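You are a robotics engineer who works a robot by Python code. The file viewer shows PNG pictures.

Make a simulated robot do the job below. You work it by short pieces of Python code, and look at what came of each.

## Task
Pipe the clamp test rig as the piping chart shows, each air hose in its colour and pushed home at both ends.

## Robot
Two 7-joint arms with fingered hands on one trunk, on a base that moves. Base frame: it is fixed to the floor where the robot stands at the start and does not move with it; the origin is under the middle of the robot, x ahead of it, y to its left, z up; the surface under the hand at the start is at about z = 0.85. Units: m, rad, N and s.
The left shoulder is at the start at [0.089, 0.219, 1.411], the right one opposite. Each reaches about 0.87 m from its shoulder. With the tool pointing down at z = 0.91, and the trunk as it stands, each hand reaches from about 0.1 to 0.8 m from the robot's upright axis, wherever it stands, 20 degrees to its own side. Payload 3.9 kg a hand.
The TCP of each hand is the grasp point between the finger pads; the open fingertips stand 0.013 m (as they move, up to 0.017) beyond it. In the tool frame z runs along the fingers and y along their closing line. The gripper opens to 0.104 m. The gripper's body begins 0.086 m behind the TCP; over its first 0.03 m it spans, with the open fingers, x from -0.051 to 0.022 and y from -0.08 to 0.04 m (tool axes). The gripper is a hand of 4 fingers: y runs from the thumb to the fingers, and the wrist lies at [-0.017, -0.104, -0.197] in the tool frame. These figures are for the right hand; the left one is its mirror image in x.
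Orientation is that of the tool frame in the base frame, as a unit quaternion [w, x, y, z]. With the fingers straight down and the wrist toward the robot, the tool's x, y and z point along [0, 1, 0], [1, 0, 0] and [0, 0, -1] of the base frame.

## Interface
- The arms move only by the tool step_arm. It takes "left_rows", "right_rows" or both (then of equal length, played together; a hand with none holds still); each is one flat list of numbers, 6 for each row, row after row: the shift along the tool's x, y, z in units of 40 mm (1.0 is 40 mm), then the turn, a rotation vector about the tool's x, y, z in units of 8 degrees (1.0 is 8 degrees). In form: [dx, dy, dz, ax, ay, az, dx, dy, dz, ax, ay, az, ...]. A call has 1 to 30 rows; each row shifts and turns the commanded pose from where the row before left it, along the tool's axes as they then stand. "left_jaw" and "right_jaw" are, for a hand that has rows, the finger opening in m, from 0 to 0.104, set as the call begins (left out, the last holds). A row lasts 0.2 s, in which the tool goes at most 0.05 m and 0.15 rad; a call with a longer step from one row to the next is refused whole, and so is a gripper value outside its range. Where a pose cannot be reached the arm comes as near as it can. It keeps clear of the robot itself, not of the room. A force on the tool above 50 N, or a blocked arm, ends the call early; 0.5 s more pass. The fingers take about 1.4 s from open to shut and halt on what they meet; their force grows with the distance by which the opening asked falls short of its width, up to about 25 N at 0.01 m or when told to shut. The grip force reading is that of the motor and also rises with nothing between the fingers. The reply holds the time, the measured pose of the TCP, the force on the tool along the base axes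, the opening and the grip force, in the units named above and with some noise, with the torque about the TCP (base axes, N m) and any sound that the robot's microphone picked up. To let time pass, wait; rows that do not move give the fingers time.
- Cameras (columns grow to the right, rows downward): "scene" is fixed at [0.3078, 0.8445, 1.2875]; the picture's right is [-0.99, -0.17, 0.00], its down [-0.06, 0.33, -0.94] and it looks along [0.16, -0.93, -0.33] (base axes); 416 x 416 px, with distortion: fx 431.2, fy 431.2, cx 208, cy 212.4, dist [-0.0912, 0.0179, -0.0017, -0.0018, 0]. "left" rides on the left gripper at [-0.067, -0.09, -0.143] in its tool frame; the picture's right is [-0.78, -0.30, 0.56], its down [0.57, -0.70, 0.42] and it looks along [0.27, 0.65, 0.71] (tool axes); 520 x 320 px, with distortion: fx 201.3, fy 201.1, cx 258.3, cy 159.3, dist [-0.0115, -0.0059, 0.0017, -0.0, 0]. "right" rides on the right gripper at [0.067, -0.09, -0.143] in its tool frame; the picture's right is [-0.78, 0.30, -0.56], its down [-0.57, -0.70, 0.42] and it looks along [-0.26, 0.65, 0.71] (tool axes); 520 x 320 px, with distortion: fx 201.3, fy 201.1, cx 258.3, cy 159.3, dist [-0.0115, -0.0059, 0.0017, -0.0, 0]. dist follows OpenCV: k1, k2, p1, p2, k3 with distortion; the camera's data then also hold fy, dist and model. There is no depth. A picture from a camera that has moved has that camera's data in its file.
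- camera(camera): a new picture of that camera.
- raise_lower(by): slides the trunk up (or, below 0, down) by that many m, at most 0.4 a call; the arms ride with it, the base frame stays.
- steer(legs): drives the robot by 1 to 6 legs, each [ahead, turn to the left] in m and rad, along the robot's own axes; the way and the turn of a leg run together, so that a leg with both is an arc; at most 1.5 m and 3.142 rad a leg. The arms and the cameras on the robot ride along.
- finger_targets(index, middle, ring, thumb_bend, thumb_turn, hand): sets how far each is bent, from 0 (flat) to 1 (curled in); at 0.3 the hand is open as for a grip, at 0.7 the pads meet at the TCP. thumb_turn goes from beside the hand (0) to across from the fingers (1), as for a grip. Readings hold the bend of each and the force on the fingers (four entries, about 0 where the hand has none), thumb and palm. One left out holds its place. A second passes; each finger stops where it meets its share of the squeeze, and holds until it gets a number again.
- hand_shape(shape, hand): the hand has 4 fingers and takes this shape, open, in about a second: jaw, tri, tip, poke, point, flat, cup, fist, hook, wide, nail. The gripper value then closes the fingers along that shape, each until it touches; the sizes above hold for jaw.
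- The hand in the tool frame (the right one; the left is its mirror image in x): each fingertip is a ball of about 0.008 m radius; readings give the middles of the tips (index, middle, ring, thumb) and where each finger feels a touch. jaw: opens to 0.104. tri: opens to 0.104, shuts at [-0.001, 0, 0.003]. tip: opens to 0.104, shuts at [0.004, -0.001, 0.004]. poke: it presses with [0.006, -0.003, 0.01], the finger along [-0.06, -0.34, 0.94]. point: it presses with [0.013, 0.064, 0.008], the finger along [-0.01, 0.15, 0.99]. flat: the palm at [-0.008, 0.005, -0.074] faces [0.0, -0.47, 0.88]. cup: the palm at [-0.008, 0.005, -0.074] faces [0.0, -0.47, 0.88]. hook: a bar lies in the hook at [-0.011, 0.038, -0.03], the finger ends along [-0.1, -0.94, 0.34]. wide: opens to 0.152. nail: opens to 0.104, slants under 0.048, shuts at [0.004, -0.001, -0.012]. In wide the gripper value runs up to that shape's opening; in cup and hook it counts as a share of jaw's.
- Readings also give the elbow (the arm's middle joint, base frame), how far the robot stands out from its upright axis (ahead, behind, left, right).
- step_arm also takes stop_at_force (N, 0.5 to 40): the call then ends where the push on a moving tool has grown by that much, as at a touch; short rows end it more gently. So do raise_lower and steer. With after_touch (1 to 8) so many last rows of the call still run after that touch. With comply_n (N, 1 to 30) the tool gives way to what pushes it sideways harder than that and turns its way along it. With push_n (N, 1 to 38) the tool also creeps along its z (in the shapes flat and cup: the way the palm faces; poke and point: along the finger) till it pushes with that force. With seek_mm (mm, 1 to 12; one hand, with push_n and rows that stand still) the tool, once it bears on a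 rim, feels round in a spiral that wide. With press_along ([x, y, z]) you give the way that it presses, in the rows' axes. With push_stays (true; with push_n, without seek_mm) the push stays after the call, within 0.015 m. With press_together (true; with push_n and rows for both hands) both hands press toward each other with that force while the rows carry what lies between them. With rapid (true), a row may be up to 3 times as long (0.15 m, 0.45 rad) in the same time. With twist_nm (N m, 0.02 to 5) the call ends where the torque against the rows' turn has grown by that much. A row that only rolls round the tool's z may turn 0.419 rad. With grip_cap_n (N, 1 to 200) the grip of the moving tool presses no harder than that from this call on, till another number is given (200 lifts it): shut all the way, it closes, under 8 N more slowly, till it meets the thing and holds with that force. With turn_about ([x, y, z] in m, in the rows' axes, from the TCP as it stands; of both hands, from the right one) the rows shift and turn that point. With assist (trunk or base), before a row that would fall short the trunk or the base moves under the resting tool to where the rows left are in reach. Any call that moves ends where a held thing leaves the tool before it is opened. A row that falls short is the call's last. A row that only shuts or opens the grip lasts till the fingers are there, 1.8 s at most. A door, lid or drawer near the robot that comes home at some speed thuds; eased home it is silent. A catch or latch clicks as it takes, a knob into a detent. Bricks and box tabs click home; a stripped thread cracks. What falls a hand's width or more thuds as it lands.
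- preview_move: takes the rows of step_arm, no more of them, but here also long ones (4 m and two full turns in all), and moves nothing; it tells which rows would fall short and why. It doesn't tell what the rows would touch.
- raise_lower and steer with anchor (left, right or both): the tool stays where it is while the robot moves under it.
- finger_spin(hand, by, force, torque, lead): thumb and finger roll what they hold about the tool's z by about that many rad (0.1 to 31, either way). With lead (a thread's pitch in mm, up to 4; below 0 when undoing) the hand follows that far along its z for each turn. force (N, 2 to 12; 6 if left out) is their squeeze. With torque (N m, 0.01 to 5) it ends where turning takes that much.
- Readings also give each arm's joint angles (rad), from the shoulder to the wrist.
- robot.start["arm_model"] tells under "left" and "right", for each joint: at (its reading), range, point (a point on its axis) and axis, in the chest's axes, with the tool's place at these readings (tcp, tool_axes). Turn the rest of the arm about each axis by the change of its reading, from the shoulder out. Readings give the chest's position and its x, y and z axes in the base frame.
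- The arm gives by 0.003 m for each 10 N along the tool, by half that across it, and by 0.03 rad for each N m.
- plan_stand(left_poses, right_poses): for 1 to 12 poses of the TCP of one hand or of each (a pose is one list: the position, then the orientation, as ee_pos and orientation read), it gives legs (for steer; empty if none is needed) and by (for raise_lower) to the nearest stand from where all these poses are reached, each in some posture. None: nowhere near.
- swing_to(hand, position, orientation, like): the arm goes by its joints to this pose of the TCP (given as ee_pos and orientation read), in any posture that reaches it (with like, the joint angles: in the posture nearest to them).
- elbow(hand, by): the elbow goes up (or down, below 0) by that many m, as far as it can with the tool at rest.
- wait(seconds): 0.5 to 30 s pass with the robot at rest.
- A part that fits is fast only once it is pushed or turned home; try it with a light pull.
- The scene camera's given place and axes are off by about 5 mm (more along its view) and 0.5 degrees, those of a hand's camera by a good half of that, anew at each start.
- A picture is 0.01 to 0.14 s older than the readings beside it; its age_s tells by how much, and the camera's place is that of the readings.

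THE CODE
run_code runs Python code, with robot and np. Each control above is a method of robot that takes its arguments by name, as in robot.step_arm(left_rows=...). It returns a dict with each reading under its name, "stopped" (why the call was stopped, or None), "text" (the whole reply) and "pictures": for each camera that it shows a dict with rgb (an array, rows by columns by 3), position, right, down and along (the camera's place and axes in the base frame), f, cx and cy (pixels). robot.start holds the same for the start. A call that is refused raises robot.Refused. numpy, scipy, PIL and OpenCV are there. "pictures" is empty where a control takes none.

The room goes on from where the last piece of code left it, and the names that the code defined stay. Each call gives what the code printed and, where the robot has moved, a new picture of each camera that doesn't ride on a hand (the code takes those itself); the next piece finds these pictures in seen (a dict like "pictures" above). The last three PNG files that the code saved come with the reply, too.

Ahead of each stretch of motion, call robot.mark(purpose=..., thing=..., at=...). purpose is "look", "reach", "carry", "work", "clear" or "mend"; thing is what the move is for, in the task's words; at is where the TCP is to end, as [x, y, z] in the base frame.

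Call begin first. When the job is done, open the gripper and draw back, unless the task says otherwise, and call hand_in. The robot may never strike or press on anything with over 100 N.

Request:
begin()

```text
The code runs in /workdir/runs/start0.
t: 0.0
left_ee_pos: [0.606, 0.0122, 1.1885]
left_orientation: [0.0, 0.707, 0.707, 0.0]
left_force: [-0.2, -0.4, -0.2]
left_wrist_torque: [-0.03, 0.0, -0.02]
left_opening: 0.1035
left_grasp_force: 0.1
left_shape: jaw
left_bend: [0.3, 0.3, 0.3, 0.3, 0.98]
left_finger forces: [0.1, 0.0, 0.1, 0.0, 0.1, 0.0]
left_fingertips: [[-0.0124, 0.059, 0.0031], [0.0113, 0.0596, 0.0037], [0.0356, 0.0598, 0.0003], [-0.0004, -0.0594, 0.0003]]
left_joint angles: [1.244, 0.747, -1.012, 1.602, -2.278, 1.393, -2.079]
left_elbow: [0.3532, 0.3379, 1.3719]
right_ee_pos: [0.4508, -0.3884, 1.1625]
right_orientation: [0.0, 0.707, 0.707, 0.0]
right_force: [0.9, -0.1, -0.2]
right_wrist_torque: [0.04, -0.01, -0.01]
right_opening: 0.1033
right_grasp_force: 0.1
right_shape: jaw
right_bend: [0.3, 0.3, 0.3, 0.3, 0.98]
right_finger forces: [0.0, 0.0, 0.0, 0.0, 0.0, 0.0]
right_fingertips: [[0.0121, 0.0591, 0.0028], [-0.0111, 0.0594, 0.004], [-0.0346, 0.0584, 0.0], [0.0004, -0.0604, 0.0012]]
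right_joint angles: [-0.251, 0.822, 0.286, 2.368, 0.78, -1.431, 0.344]
right_elbow: [0.0302, -0.4416, 1.2093]
trunk travel left (down, up): [-0.85, 0.09]
robot x, y, heading: [0.0032, 0.0, 0.002]
stands out: [0.684, 0.235, 0.41, 0.518]
chest position: [-0.0001, -0.0006, 1.3967]
chest axes: [[1.0, 0.0, -0.0002], [0.0, 1.0, 0.0001], [0.0002, -0.0001, 1.0]]
at 0 s; pictures: scene
```

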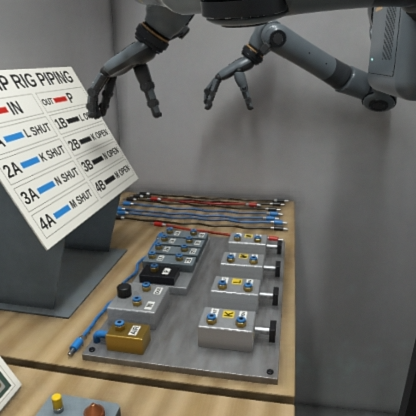

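```python
from PIL import Image
import cv2, json
print(robot.start.keys())
def save(p,name,s=2):
    im=Image.fromarray(p['rgb']); im=im.resize((int(im.width*s),int(im.height*s)),Image.LANCZOS); im.save(name)
P={}
for c in ['scene','left','right']:
    r=robot.camera(camera=c)
    p=r['pictures'][c]; P[c]=p
    print({k:v for k,v in p.items() if k!='rgb'})
    save(p,f'{c}.png',3 if c=='scene' else 2.5)
print(robot.start['arm_model'])
```

```text
dict_keys(['stopped', 'text', 't', 'left_ee_pos', 'left_orientation', 'left_force', 'left_wrist_torque', 'left_opening', 'left_grasp_force', 'left_shape', 'left_bend', 'left_finger forces', 'left_fingertips', 'left_joint angles', 'left_elbow', 'right_ee_pos', 'right_orientation', 'right_force', 'right_wrist_torque', 'right_opening', 'right_grasp_force', 'right_shape', 'right_bend', 'right_finger forces', 'right_fingertips', 'right_joint angles', 'right_elbow', 'trunk travel left (down, up)', 'robot x, y, heading', 'stands out', 'chest position', 'chest axes', 'pictures', 'arm_model'])
{'position': array([0.3078, 0.8445, 1.2875]), 'right': array([-0.9861, -0.1664,  0.    ]), 'down': array([-0.0552,  0.3274, -0.9433]), 'along': array([ 0.1569, -0.9301, -0.332 ]), 'f': 431.2, 'cx': 208.0, 'cy': 212.4, 'fy': 431.2, 'dist': array([-0.0912,  0.0179, -0.0017, -0.0018,  0.    ]), 'model': 'radial', 'age_s': 0.024}
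{'position': array([ 0.5157, -0.0539,  1.3314]), 'right': array([-0.2946, -0.7761, -0.5576]), 'down': array([-0.7022,  0.5715, -0.4245]), 'along': array([ 0.6482,  0.2665, -0.7133]), 'f': 201.3, 'cx': 258.3, 'cy': 159.3, 'fy': 201.1, 'dist': array([-0.0115, -0.0059,  0.0017, -0.    ,  0.    ]), 'model': 'radial', 'age_s': 0.035}
{'position': array([ 0.3608, -0.3221,  1.305 ]), 'right': array([ 0.296 , -0.7757,  0.5575]), 'down': array([-0.7014, -0.5726, -0.4243]), 'along': array([ 0.6483, -0.2654, -0.7135]), 'f': 201.3, 'cx': 258.3, 'cy': 159.3, 'fy': 201.1, 'dist': array([-0.0115, -0.0059,  0.0017, -0.    ,  0.    ]), 'model': 'radial', 'age_s': 0.034}
{'left': {'at': [1.24459, 0.74665, -1.01229, 1.60256, -2.27713, 1.3919, -2.07869], 'range': [[-1.15192, 2.96706], [-0.40143, 2.56563], [-2.56563, 2.56563], [0.03491, 2.51327], [-2.86234, 2.86234], [-2.00713, 2.00713], [-3.00197, 3.00197]], 'point': [[0.0698, 0.1537, 0.0001], [0.0892, 0.2191, 0.0134], [0.1633, 0.2623, 0.0005], [0.3517, 0.3379, -0.0253], [0.431, 0.2582, -0.0137], [0.5015, 0.029, -0.0122], [0.5346, 0.029, -0.0561]], 'axis': [[0.0, -0.9554, -0.2954], [0.3204, -0.2798, 0.905], [-0.8544, -0.4981, 0.1484], [-0.0549, -0.1975, -0.9788], [-0.4894, 0.8597, -0.1461], [0.6977, 0.4865, 0.5259], [-0.6019, 0.0, 0.7986]], 'slides': [False, False, False, False, False, False, False], 'tcp': [0.6059, 0.0122, -0.2087], 'tool_axes': [[-0.0001, 1.0, -0.0001], [1.0, 0.0001, 0.0001], [0.0001, -0.0001, -1.0]]}, 'right': {'at': [-0.25185, 0.82188, 0.28641, 2.36806, 0.77964, -1.43169, 0.34366], 'range': [[-1.15192, 2.96706], [-0.40143, 2.56563], [-2.56563, 2.56563], [0.03491, 2.51327], [-2.86234, 2.86234], [-2.00713, 2.00713], [-3.00197, 3.00197]], 'point': [[0.0698, -0.1534, 0.0001], [0.0646, -0.2227, 0.0007], [0.0459, -0.2856, -0.0561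], [0.0309, -0.4401, -0.1894], [0.1373, -0.4244, -0.1544], [0.3458, -0.405, -0.0375], [0.3789, -0.405, -0.0814]], 'axis': [[0.0, -0.9553, 0.2956], [-0.9685, 0.0737, 0.2379], [-0.2159, -0.7244, -0.6547], [-0.1545, -0.6367, 0.7555], [0.828, 0.3337, 0.4506], [0.269, -0.9415, 0.2029], [0.602, -0.0001, -0.7985]], 'slides': [False, False, False, False, False, False, False], 'tcp': [0.4502, -0.3882, -0.234], 'tool_axes': [[0.0, 1.0, -0.0001], [1.0, 0.0, 0.0002], [0.0002, -0.0001, -1.0]]}}
at 0 s; pictures: scene.png, left.png, right.png
```

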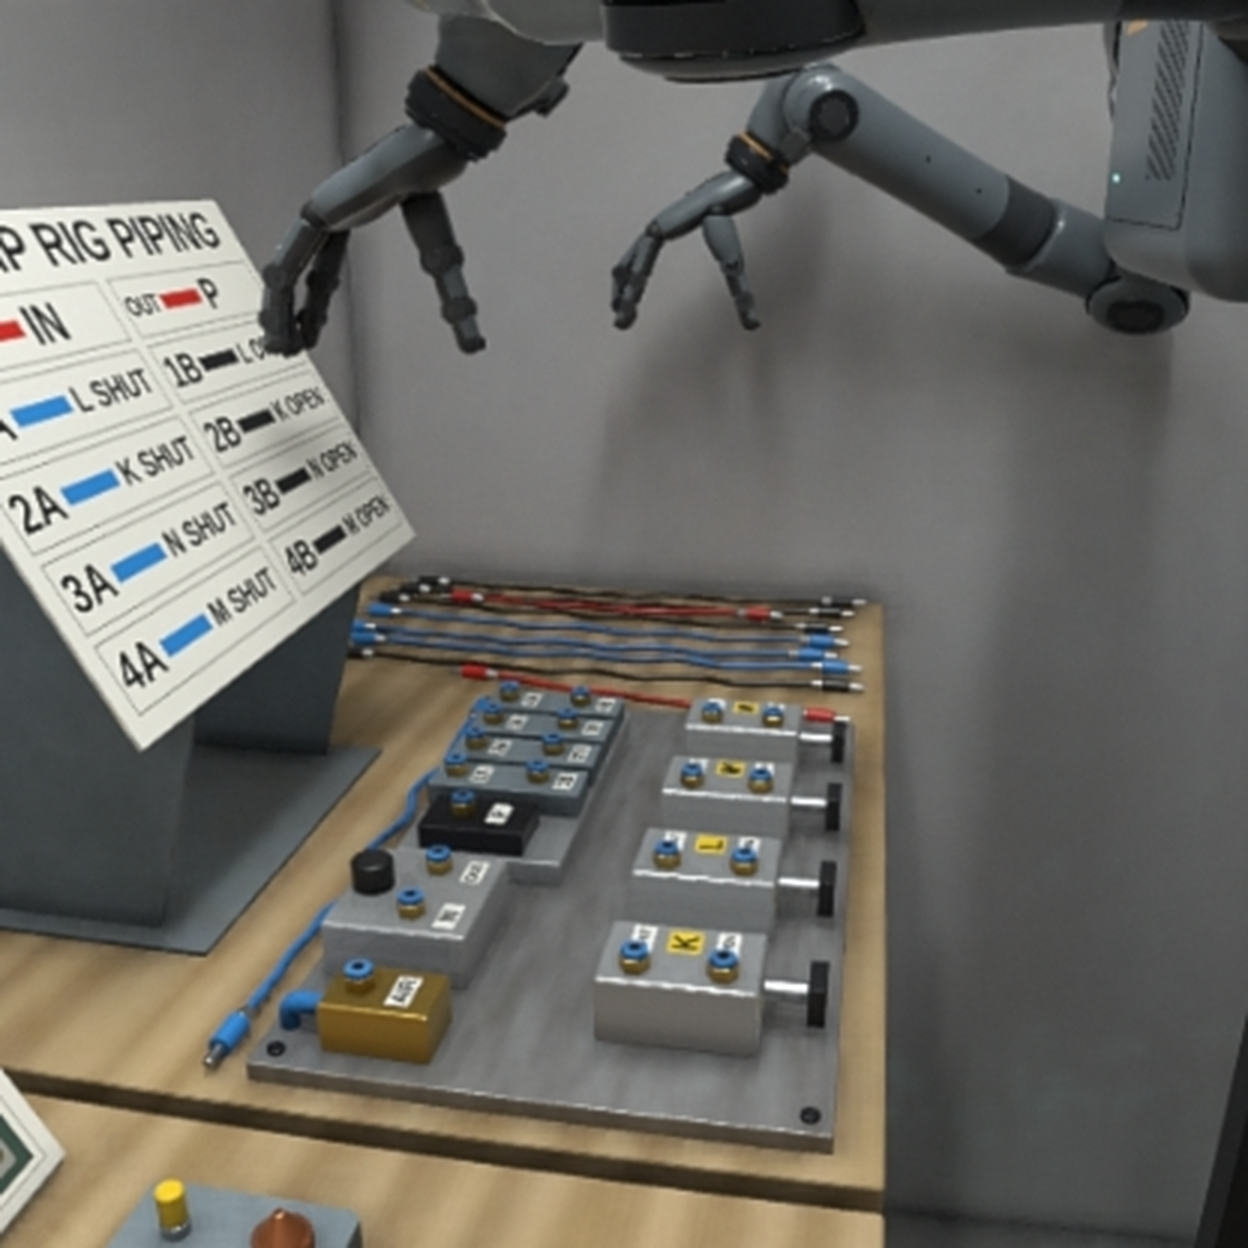

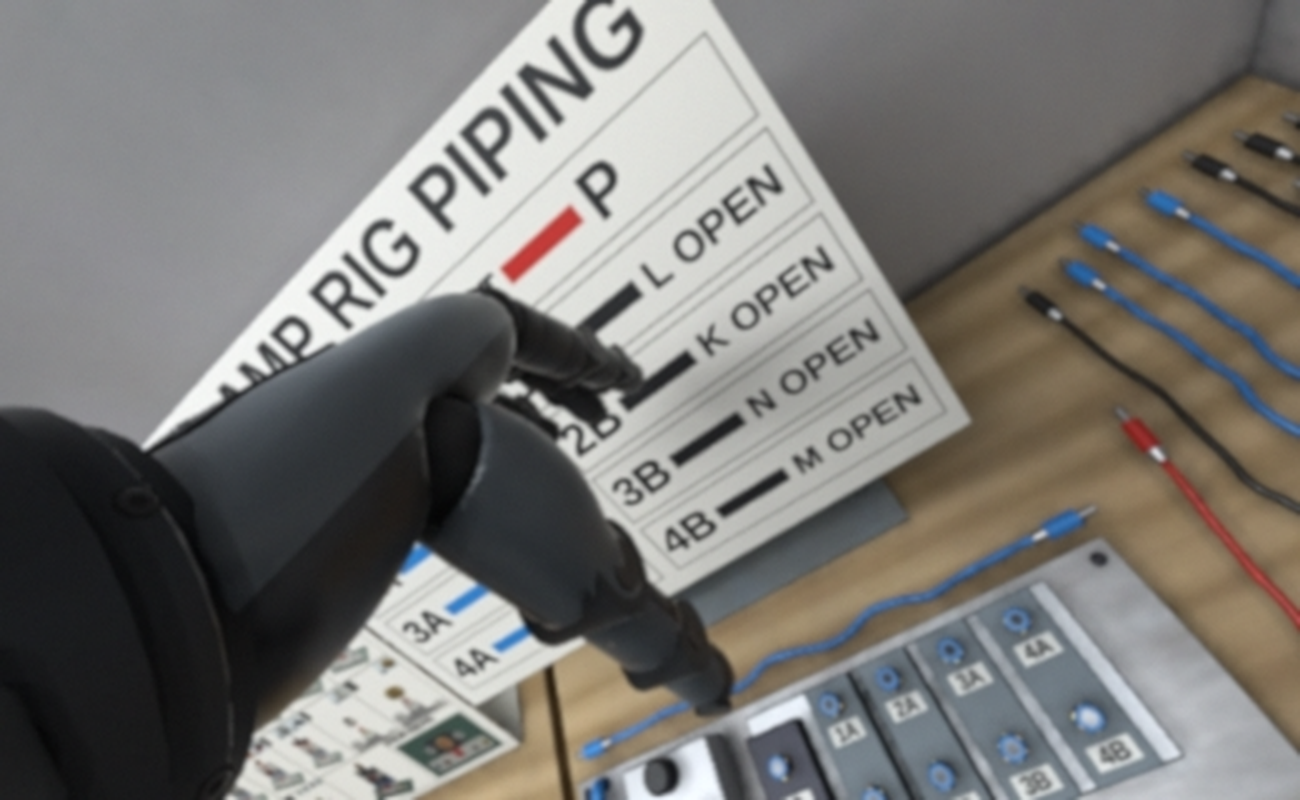

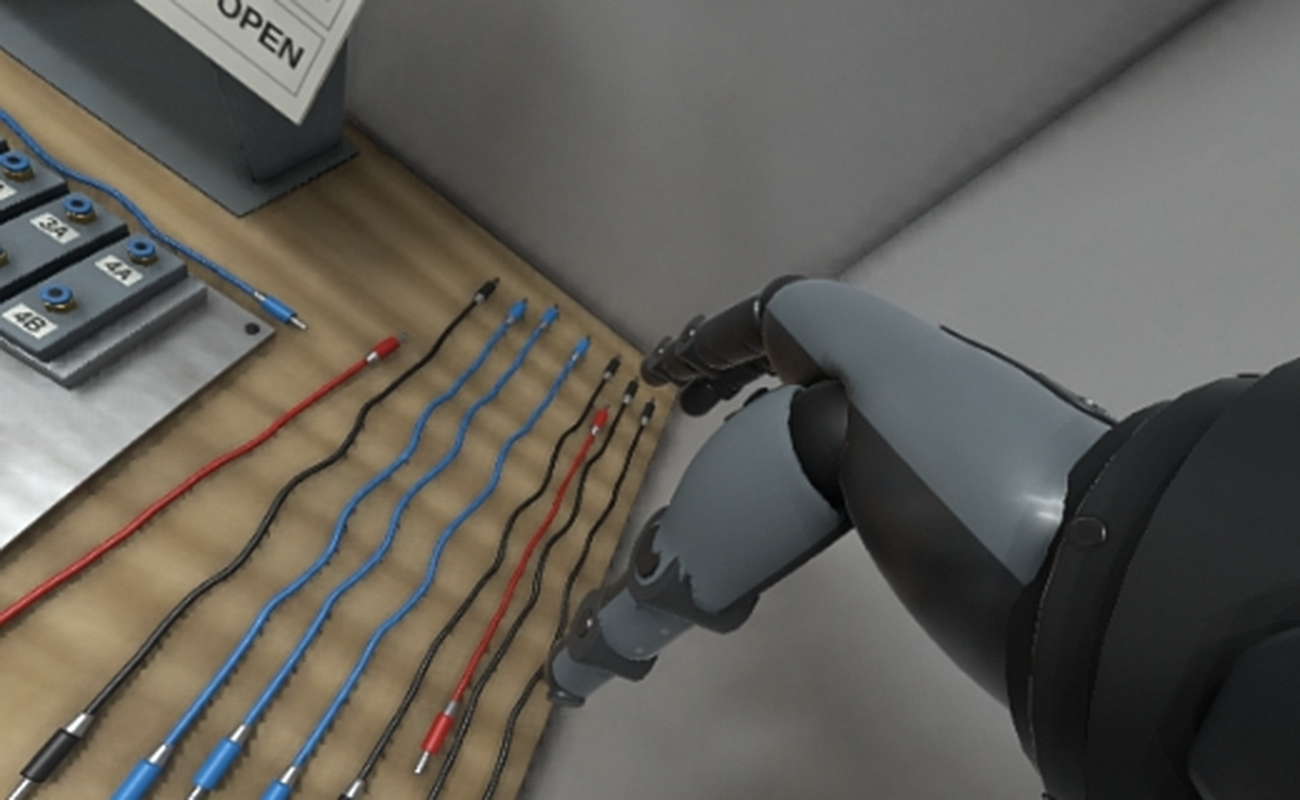

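```python
from scipy.spatial.transform import Rotation as Rot
def snap(c,n=6):
    ims=[];ps=[]
    for i in range(n):
        p=robot.camera(camera=c)['pictures'][c]; ims.append(p['rgb'].astype(np.float32)); ps.append(p)
    p=dict(ps[-1]); p['rgb']=np.clip(np.mean(ims,0),0,255).astype(np.uint8)
    for k in ['position','right','down','along']:
        p[k]=np.mean([q[k] for q in ps],0)
    return p
def camR(p):
    R=np.array([p['right'],p['down'],p['along']],float)
    u,s,vt=np.linalg.svd(R); return u@vt
def camK(p): return np.array([[p['f'],0,p['cx']],[0,p['fy'],p['cy']],[0,0,1.]])
def proj(p,X):
    X=np.atleast_2d(np.array(X,float)); Y=(X-p['position'])@camR(p).T
    x=Y[:,0]/Y[:,2]; y=Y[:,1]/Y[:,2]; k1,k2,p1,p2,k3=p['dist']; r2=x*x+y*y
    d=1+k1*r2+k2*r2**2+k3*r2**3
    xd=x*d+2*p1*x*y+p2*(r2+2*x*x); yd=y*d+p1*(r2+2*y*y)+2*p2*x*y
    uv=np.stack([p['f']*xd+p['cx'],p['fy']*yd+p['cy']],1)
    uv[(Y[:,2]<=0.005)|(r2>4)]=-1e4
    return uv
def ray(p,uv):
    n=cv2.undistortPoints(np.array([[uv]],float),camK(p),np.array(p['dist'],float))[0,0]
    d=camR(p).T@np.array([n[0],n[1],1]); return d/np.linalg.norm(d)
def onz(p,uv,z):
    d=ray(p,uv); return p['position']+d*(z-p['position'][2])/d[2]
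def tri(obs):
    A=np.zeros((3,3));b=np.zeros(3)
    for p,uv in obs:
        d=ray(p,uv); M=np.eye(3)-np.outer(d,d); A+=M;b+=M@p['position']
    X=np.linalg.solve(A,b)
    return X,[np.round(proj(p,X)[0]-np.array(uv),1) for p,uv in obs]
def ortho(p,z,x0,x1,y0,y1,res=0.001,name=None,grid=0.05):
    xs=np.arange(x1,x0,-res); ys=np.arange(y1,y0,-res)
    XX,YY=np.meshgrid(xs,ys,indexing='ij')
    uv=proj(p,np.stack([XX.ravel(),YY.ravel(),np.full(XX.size,z)],1)).reshape(*XX.shape,2).astype(np.float32)
    im=cv2.remap(p['rgb'],uv[...,0],uv[...,1],cv2.INTER_CUBIC)
    if grid:
        for x in np.arange(np.ceil(x0/grid)*grid,x1,grid):
            r=int(round((x1-x)/res)); cv2.line(im,(0,r),(12,r),(255,255,0),1); cv2.putText(im,f'{x:.3f}',(14,r+4),0,0.4,(255,255,0),1)
            for y in np.arange(np.ceil(y0/grid)*grid,y1,grid):
                c=int(round((y1-y)/res)); cv2.circle(im,(c,r),1,(0,255,0),-1)
        for y in np.arange(np.ceil(y0/grid)*grid,y1,grid):
            c=int(round((y1-y)/res)); cv2.line(im,(c,0),(c,12),(255,255,0),1); cv2.putText(im,f'{y:.3f}',(c-20,24),0,0.4,(255,255,0),1)
    if name: Image.fromarray(im).save(name)
    return im
def crop(p,u0,v0,u1,v1,s,name=None,pts=None):
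    # pixel centres: out=(u-u0+0.5)*s
    im=cv2.resize(p['rgb'][v0:v1,u0:u1],None,fx=s,fy=s,interpolation=cv2.INTER_CUBIC)
    for u in range((u0//10+1)*10,u1,10):
        c=int((u-u0+0.5)*s); cv2.line(im,(c,0),(c,8),(255,255,0),1); cv2.putText(im,str(u),(c-12,20),0,0.4,(255,255,0),1)
    for v in range((v0//10+1)*10,v1,10):
        c=int((v-v0+0.5)*s); cv2.line(im,(0,c),(8,c),(255,255,0),1); cv2.putText(im,str(v),(10,c+4),0,0.4,(255,255,0),1)
    if pts is not None:
        for u,v in pts: cv2.drawMarker(im,(int((u-u0+0.5)*s),int((v-v0+0.5)*s)),(0,255,0),cv2.MARKER_CROSS,8,1)
    if name: Image.fromarray(im).save(name)
    return im
S0=snap('scene',10);L0=snap('left',10);R0=snap('right',10)
crop(S0,60,180,300,390,6,'a.png')
ortho(R0,0.855,0.2,0.9,-0.7,0.1,0.0007,'b.png')
ortho(L0,0.855,0.4,1.0,-0.6,0.4,0.0008,'c.png')
```

```text
at 0 s; pictures: a.png, b.png, c.png
```

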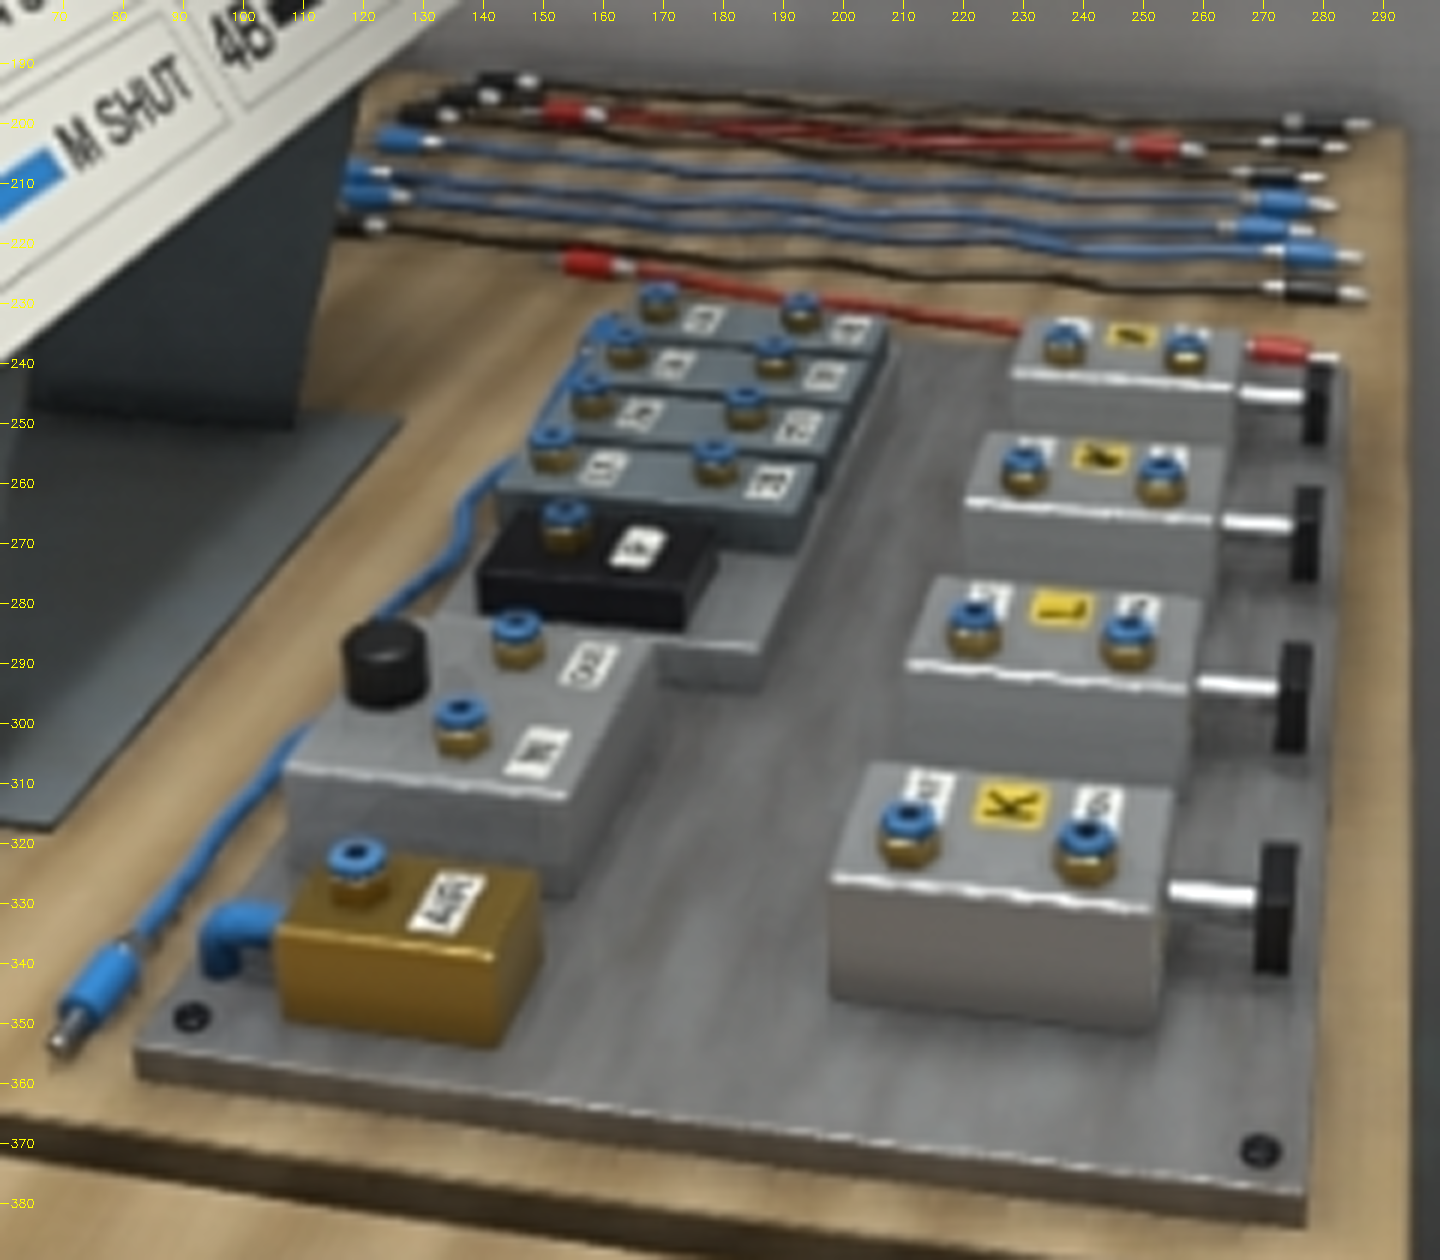

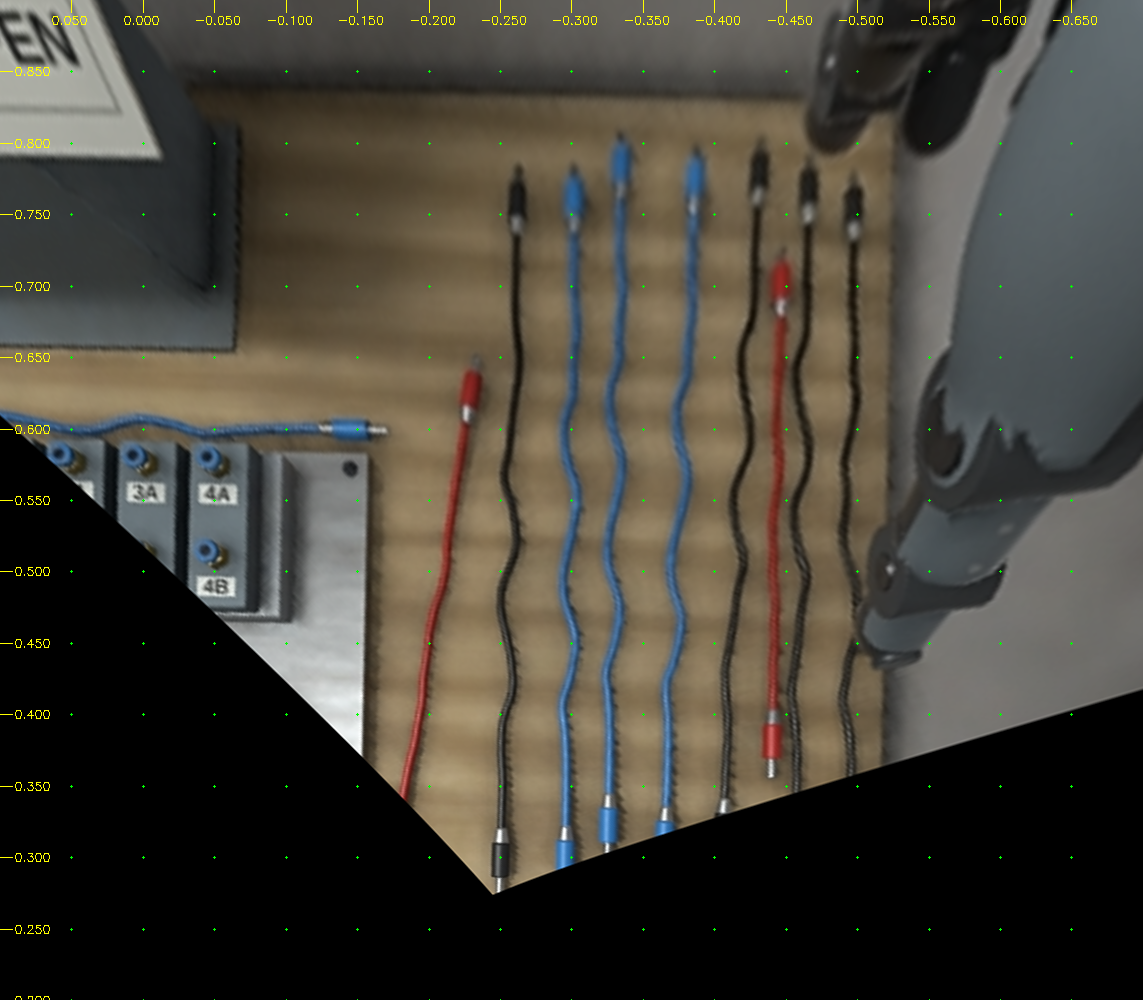

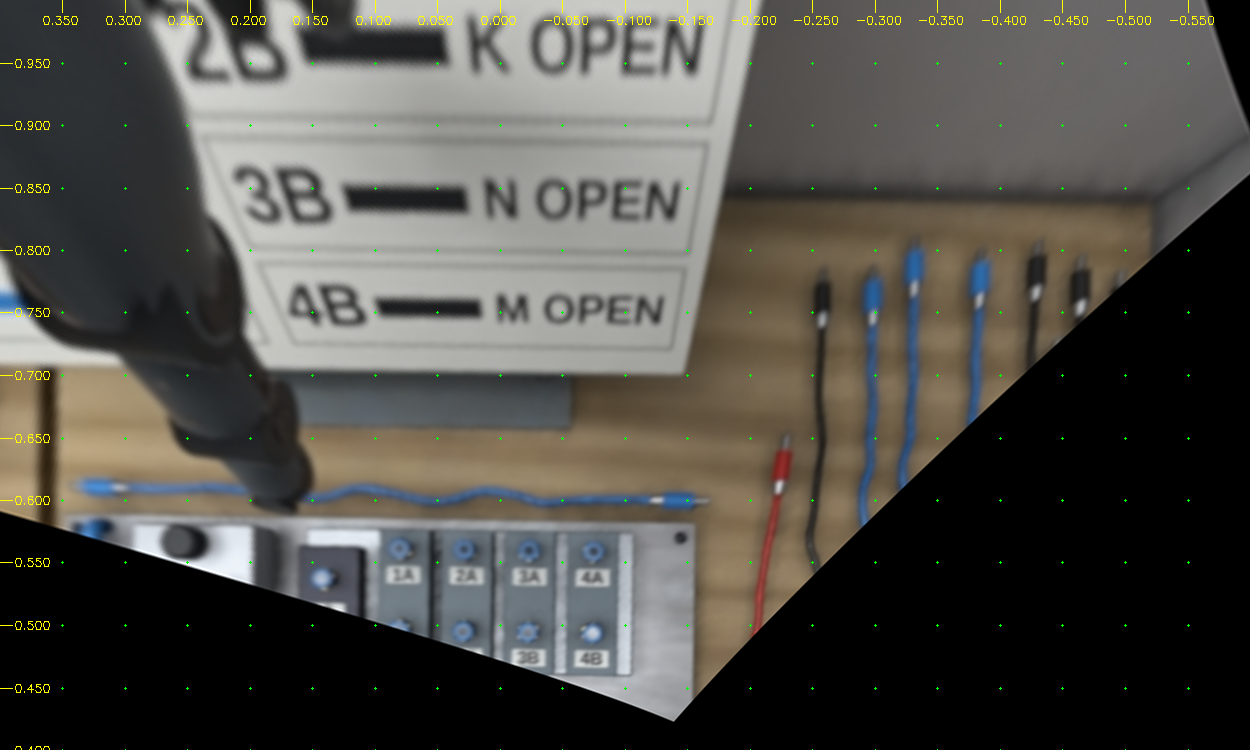

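```python
np.set_printoptions(precision=4,suppress=True,linewidth=150)
sc=lambda X,Y:(60+X/6-0.5,180+Y/6-0.5)
SP={'AIR':sc(356,853),'IN':sc(461,710),'OUT':sc(517,621),'P':sc(565,511),'1A':sc(552,435),'2A':sc(591,388),'3A':sc(626,339),'4A':sc(659,292),
'1B':sc(715,450),'2B':sc(746,398),'3B':sc(774,348),'4B':sc(802,304),'KS':sc(909,814),'KO':sc(1086,831),'LS':sc(974,612),'LO':sc(1128,625),'MS':sc(1024,457),'MO':sc(1161,466),'NS':sc(1063,338),'NO':sc(1186,345)}
h=lambda X,Y:(X/2.5-0.5,Y/2.5-0.5)
LP={'P':h(779,767),'1A':h(830,704),'2A':h(888,677),'3A':h(950,649),'4A':h(1016,620),'2B':h(940,775),'3B':h(1013,747),'4B':h(1089,716)}
RP={'2A':h(15,161),'3A':h(78,205),'4A':h(142,247),'4B':h(56,295)}
for k in LP:
    obs=[(S0,SP[k]),(L0,LP[k])]+([(R0,RP[k])] if k in RP else [])
    print(k,*tri(obs))
print('chart low right',*tri([(S0,(415/3-.5,537/3-.5)),(L0,h(971,421)),(R0,h(299,124))]))
print('chart low left',*tri([(S0,(141/3-.5,750/3-.5)),(L0,h(470,708))]))
print('screw',*tri([(L0,h(1098,558)),(R0,h(251,329))]))
print('stand corner',*tri([(S0,(381/3-.5,749/3-.5)),(L0,h(908,517)),(R0,h(240,215))]))
print('chart top right', onz(S0,(216/3,200/3),1.25))
for k in SP: print(k,onz(S0,SP[k],0.915))
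for n,uv in {'edge1':(884/3,1193/3),'edge2':(884/3,603/3),'plateFL':sc(1305,1226),'plateBL':sc(135,1078)}.items(): print(n,onz(S0,uv,0.85))
crop(L0,280,200,520,320,6,'a.png');crop(R0,0,40,200,200,6,'b.png')
ortho(S0,0.857,0.2,0.85,-0.6,0.4,0.0008,'c.png')
```

```text
P [0.5362 0.1178 0.9141] [array([0.6, 0.1]), array([-0.5, -0.7])]
1A [0.5569 0.0634 0.9149] [array([0.5, 0.1]), array([-0.4, -0.5])]
2A [0.5569 0.0157 0.9102] [array([0.4, 0.8]), array([ 1.2, -1.1]), array([-1.5, -1.8])]
3A [ 0.5558 -0.03    0.9104] [array([0.5, 0.9]), array([ 1.5, -1.1]), array([-1.3, -2. ])]
4A [ 0.5547 -0.0756  0.9115] [array([0.5, 1.1]), array([ 1.9, -1.5]), array([-1.7, -2.1])]
2B [0.499  0.0197 0.9143] [array([ 0.2, -0. ]), array([-0.2, -0.2])]
3B [ 0.4983 -0.0264  0.9146] [array([ 0.3, -0. ]), array([-0.4, -0.4])]
4B [ 0.497  -0.0751  0.9106] [array([0.5, 1. ]), array([ 2.2, -1. ]), array([-1.2, -2.2])]
chart low right [ 0.6403 -0.1185  1.0165] [array([0.6, 1.5]), array([ 1.7, -2. ]), array([-1.2, -2.6])]
chart low left [0.6451 0.3047 1.0201] [array([0.8, 0.4]), array([-0.4, -0.5])]
screw [ 0.5709 -0.1444  0.8556] [array([-0. , -0.2]), array([-0.1,  0. ])]
stand corner [ 0.6586 -0.0589  0.8566] [array([0.5, 1. ]), array([ 1.2, -1.1]), array([-0.9, -1.6])]
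chart top right [ 2.5911 -3.7478  1.25  ]
AIR [0.5341 0.3175 0.915 ]
IN [0.5303 0.2451 0.915 ]
OUT [0.5302 0.193  0.915 ]
P [0.5369 0.1196 0.915 ]
1A [0.5579 0.0636 0.915 ]
2A [0.5557 0.0222 0.915 ]
3A [ 0.5553 -0.0245  0.915 ]
4A [ 0.5551 -0.0734  0.915 ]
1B [0.4998 0.0659 0.915 ]
2B [0.4989 0.0214 0.915 ]
3B [ 0.4987 -0.0253  0.915 ]
4B [ 0.4972 -0.0704  0.915 ]
KS [0.399  0.2755 0.915 ]
KO [0.3529 0.276  0.915 ]
LS [0.3973 0.1646 0.915 ]
LO [0.3512 0.1652 0.915 ]
MS [0.3956 0.054  0.915 ]
MO [0.3493 0.0536 0.915 ]
NS [ 0.3936 -0.0528  0.915 ]
NO [ 0.3474 -0.0535  0.915 ]
edge1 [0.2665 0.3641 0.85  ]
edge2 [ 0.2497 -0.5411  0.85  ]
plateFL [0.2915 0.3396 0.85  ]
plateBL [0.5937 0.3356 0.85  ]
at 0 s; pictures: a.png, b.png, c.png
```

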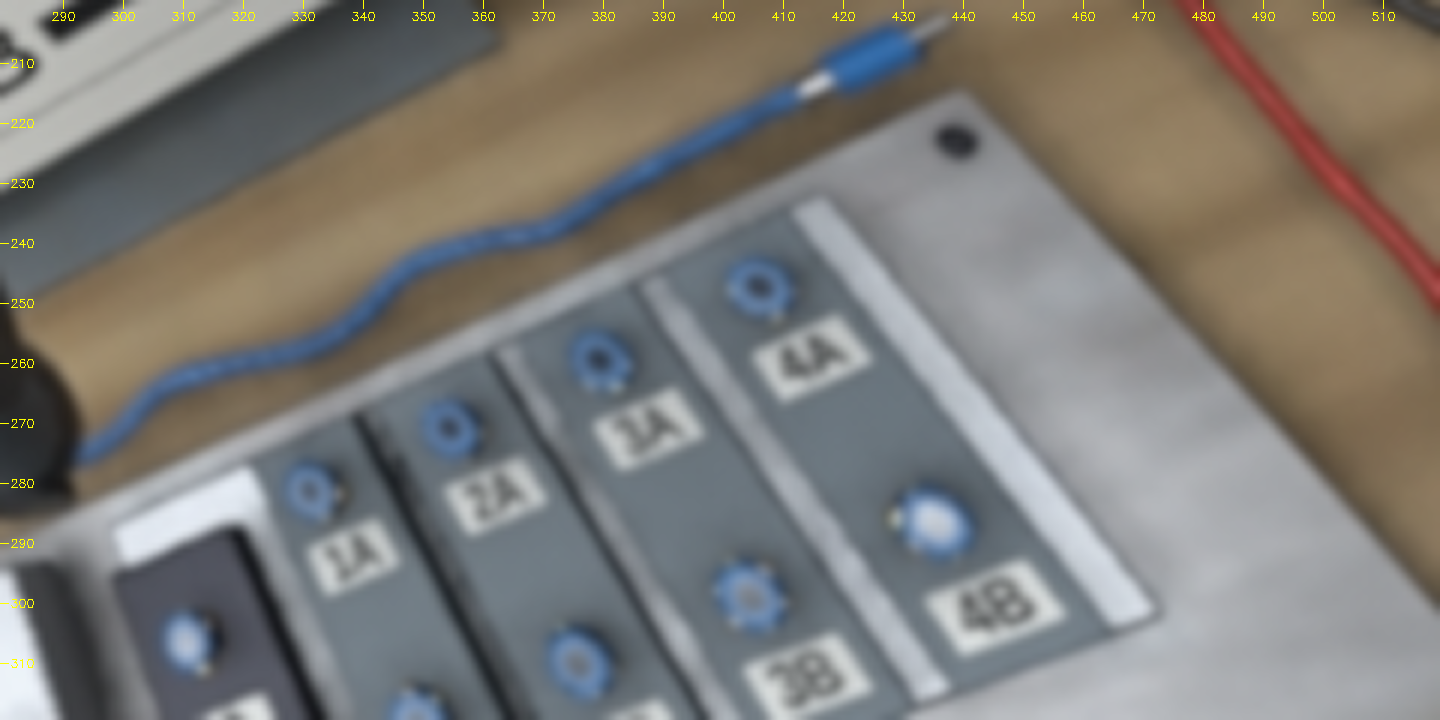

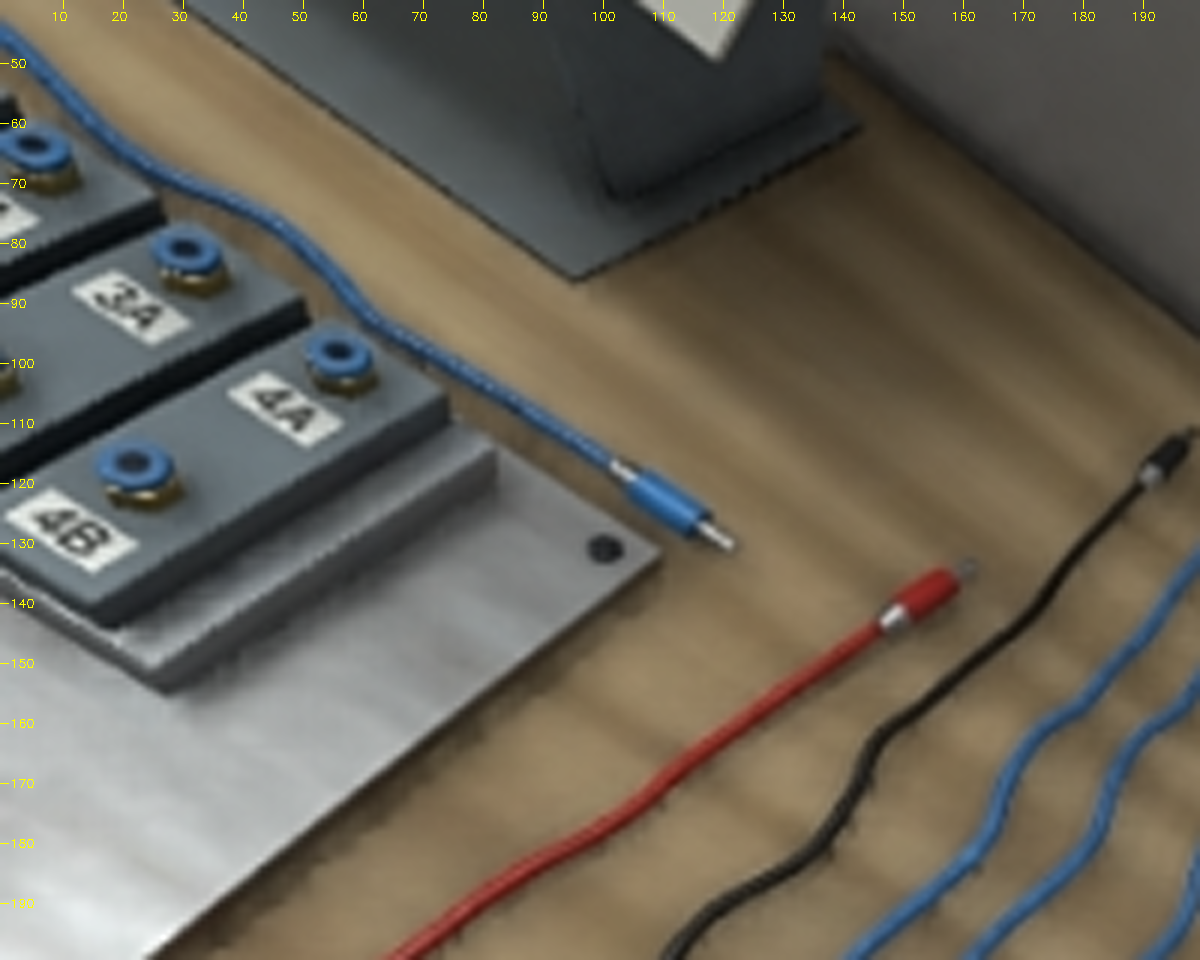

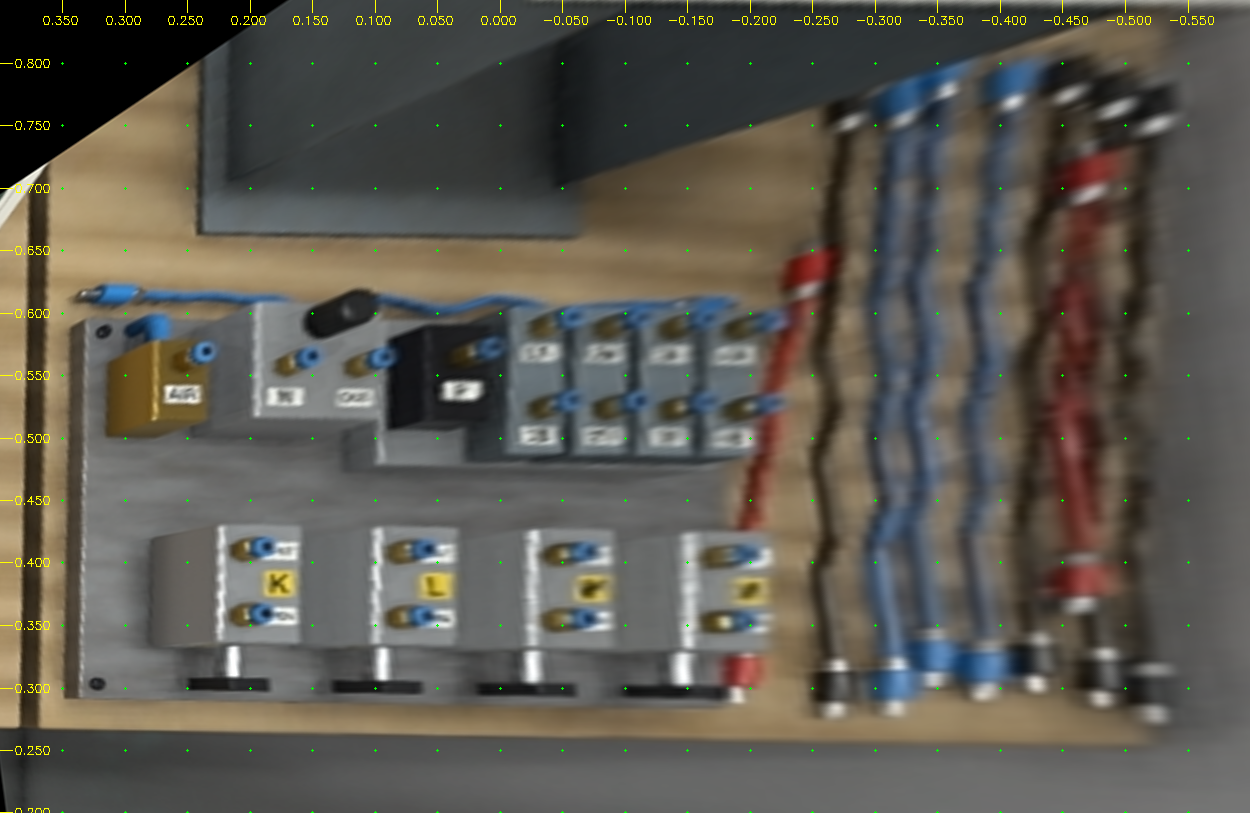

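```python
def az(p,uv):
    d=ray(p,uv); return p['position'][:2],d[:2]/np.linalg.norm(d[:2])
ls=[az(S0,(340/3,20/3)),az(S0,(352/3,300/3)),az(L0,h(1268,15)),az(R0,h(1240,5)),az(R0,h(850,262))]
A=np.zeros((2,2));b=np.zeros(2)
for o,d in ls:
    M=np.eye(2)-np.outer(d,d);A+=M;b+=M@o
print('room corner',np.linalg.solve(A,b))
from scipy.optimize import least_squares
AM=robot.start['arm_model']
def fk(hand,q,chest=(0,0,1.3967),full=False):
    m=AM[hand]; R=np.eye(3); t=np.zeros(3); pts=[]
    for i in range(7):
        a=np.array(m['axis'][i]); a=a/np.linalg.norm(a); p=np.array(m['point'][i])
        pts.append(R@p+t+chest)
        Ri=Rot.from_rotvec(a*(q[i]-m['at'][i])).as_matrix()
        t=R@(p-Ri@p)+t; R=R@Ri
    P=R@np.array(m['tcp'])+t+chest; Rt=R@np.array(m['tool_axes']).T
    return (P,Rt,np.array(pts)) if full else (P,Rt)
def ik(hand,P,R,q0,chest=(0,0,1.3967),w=0.002):
    rg=np.array(AM[hand]['range']); q0=np.clip(q0,rg[:,0]+.021,rg[:,1]-.021)
    def f(q):
        p,r=fk(hand,q,chest); return np.r_[p-P,0.2*Rot.from_matrix(r@R.T).as_rotvec(),w*(q-q0)]
    s=least_squares(f,q0,bounds=(rg[:,0]+.02,rg[:,1]-.02),max_nfev=60)
    return s.x,np.linalg.norm(s.fun[:6])
def Rpick(hand,az_deg,phi=45):
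    # az: direction in which the plug's tip points
    a=np.radians(az_deg);t=np.array([np.cos(a),np.sin(a),0]);dn=np.array([0,0,-1.]);f=np.radians(phi)
    z=np.sin(f)*t+np.cos(f)*dn; idx=-np.cos(f)*t+np.sin(f)*dn
    x=idx if hand=='right' else -idx
    return np.stack([x,np.cross(z,x),z],1)
def Rins(hand,az_deg,phi=45):
    # az: horizontal direction in which the fingers point
    return Rpick(hand,az_deg+180,phi-90)
print(Rpick('right',0),Rins('right',90))
qr=np.array(robot.start['right_joint angles']);ql=np.array(robot.start['left_joint angles'])
rng=np.random.default_rng(0)
def sols(hand,P,R,chest,n=12):
    rg=np.array(AM[hand]['range']);out=[]
    for i in range(n):
        q0=(qr if hand=='right' else ql) if i==0 else rng.uniform(rg[:,0],rg[:,1])*0.7
        q,e=ik(hand,np.array(P),R,q0,chest)
        if e<0.002: out.append((q,fk(hand,q,chest,True)[2][3]))
    return out
for cz in [1.3967,1.25]:
  for nm,P,R in [('near',(0.30,-0.3,0.857),Rpick('right',180)),('far',(0.77,-0.3,0.857),Rpick('right',0)),('side',(0.6,-0.15,0.857),Rpick('right',-90)),('ins4A',(0.555,-0.07,0.925),Rins('right',90)),('insKO',(0.35,0.26,0.925),Rins('right',90))]:
    print(cz,nm)
    for q,e in sols('right',P,R,np.array([0,0,cz]),6): print('   ',q.round(2),e.round(2))
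r=robot.preview_move(right_rows=[0,0,1,0,0,0]);print(r)
```

```text
room corner [ 0.8441 -0.5413]
[[-0.7071  0.      0.7071]
 [ 0.      1.      0.    ]
 [-0.7071  0.     -0.7071]] [[ 0.      1.      0.    ]
 [ 0.7071 -0.      0.7071]
 [ 0.7071  0.     -0.7071]]
1.3967 near
    [-0.   -0.14 -0.05  1.24 -0.79 -1.99  1.36] [ 0.1  -0.18  1.11]
    [ 0.06 -0.38  0.31  1.2  -1.17 -1.8   1.24] [ 0.11 -0.12  1.13]
1.3967 far
1.3967 side
    [ 0.57  0.08 -1.05  0.74 -0.42 -1.25  0.99] [ 0.24 -0.2   1.16]
    [ 0.58  0.09 -1.07  0.74 -0.39 -1.25  1.  ] [ 0.25 -0.21  1.16]
    [ 0.44 -0.38  0.25  0.61 -1.7  -0.89  0.81] [ 0.2  -0.11  1.16]
    [ 0.57  0.11 -0.67  0.95  2.59  1.27 -2.51] [ 0.25 -0.22  1.16]
1.3967 ins4A
    [ 0.02  0.1  -0.21  1.6   0.72 -0.8   0.24] [ 0.1  -0.24  1.11]
    [ 0.02  0.03 -0.15  1.59  0.7  -0.84  0.18] [ 0.1  -0.23  1.11]
    [ 0.03 -0.16  0.02  1.58  0.61 -0.96  0.02] [ 0.11 -0.18  1.11]
    [ 0.39  0.79 -1.11  1.53  0.23 -0.14  1.64] [ 0.19 -0.4   1.2 ]
    [ 0.11  0.45 -0.55  1.61  0.78 -0.54  0.61] [ 0.13 -0.33  1.13]
1.3967 insKO
    [-0.47 -0.38 -0.87  1.34 -0.64 -0.36  1.11] [-0.02 -0.09  1.15]
    [ 0.18  0.08 -1.07  1.55  2.84  0.68 -1.51] [ 0.14 -0.22  1.11]
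    [ 0.35  0.11 -1.49  1.38 -0.62 -0.73  2.33] [ 0.17 -0.22  1.12]
1.25 near
    [ 0.95  1.1  -1.5   1.7  -1.81  1.99 -0.97] [ 0.27 -0.44  1.19]
1.25 far
    [ 0.83  0.43  0.03  0.63  1.26 -1.04 -2.28] [ 0.32 -0.31  1.1 ]
    [ 0.97  0.57 -1.46  0.21 -0.1   0.89  0.31] [ 0.33 -0.31  1.12]
    [ 0.83  0.46 -0.06  0.63  1.35 -1.01 -2.27] [ 0.32 -0.31  1.11]
    [ 1.1   0.68 -2.04  0.46  0.53  0.8   0.17] [ 0.33 -0.34  1.15]
1.25 side
    [ 0.54  0.26 -0.91  1.34 -0.38 -1.59  0.67] [ 0.24 -0.26  1.02]
    [ 0.37 -0.01 -0.56  1.27 -0.77 -1.43  0.45] [ 0.2  -0.2   0.99]
    [ 1.09  0.57 -1.66  1.51  0.37 -1.62  1.22] [ 0.34 -0.3   1.15]
    [ 0.41  0.06 -0.65  1.28 -0.67 -1.47  0.5 ] [ 0.21 -0.21  0.99]
1.25 ins4A
    [ 0.05  0.19 -0.24  1.98  0.61 -1.08  0.59] [ 0.11 -0.27  0.97]
    [ 0.06  0.31 -0.3   1.99  0.64 -1.01  0.68] [ 0.12 -0.3   0.97]
    [ 1.28  1.19 -1.68  1.8  -2.53  0.13 -1.16] [ 0.28 -0.43  1.27]
    [ 0.6   1.13 -1.16  1.97  0.36 -0.34  1.81] [ 0.21 -0.46  1.15]
    [ 0.1   0.46 -0.39  1.99  0.68 -0.91  0.81] [ 0.13 -0.34  0.99]
    [ 0.36  0.97 -0.84  2.    0.61 -0.52  1.37] [ 0.18 -0.44  1.09]
1.25 insKO
    [-0.31 -0.24 -1.13  1.77 -0.55 -0.87  1.24] [ 0.   -0.13  0.98]
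    [-0.55 -0.38 -1.11  1.75 -0.59 -0.78  0.98] [-0.04 -0.08  1.02]
    [-0.49 -0.35 -1.11  1.76 -0.58 -0.8   1.05] [-0.03 -0.09  1.01]
    [ 0.15  0.03 -1.28  1.81 -0.43 -1.03  1.74] [ 0.12 -0.2   0.96]
    [ 1.96 -0.02 -1.9   1.8  -2.69  1.01  0.06] [ 0.34 -0.07  1.33]
    [ 0.79  0.24 -1.62  1.87 -0.21 -1.15  2.38] [ 0.29 -0.23  1.05]
{'stopped': None, 'text': 'every row is in reach\nright fingertips at the last pose, as now bent (base frame): [[0.509, -0.376, 1.12], [0.51, -0.399, 1.119], [0.509, -0.423, 1.123], [0.39, -0.388, 1.122]]', 'every row is in reach': '', 'right fingertips at the last pose, as now bent (base frame)': [[0.509, -0.376, 1.12], [0.51, -0.399, 1.119], [0.509, -0.423, 1.123], [0.39, -0.388, 1.122]], 'pictures': {}}
at 0 s; pictures: scene
```

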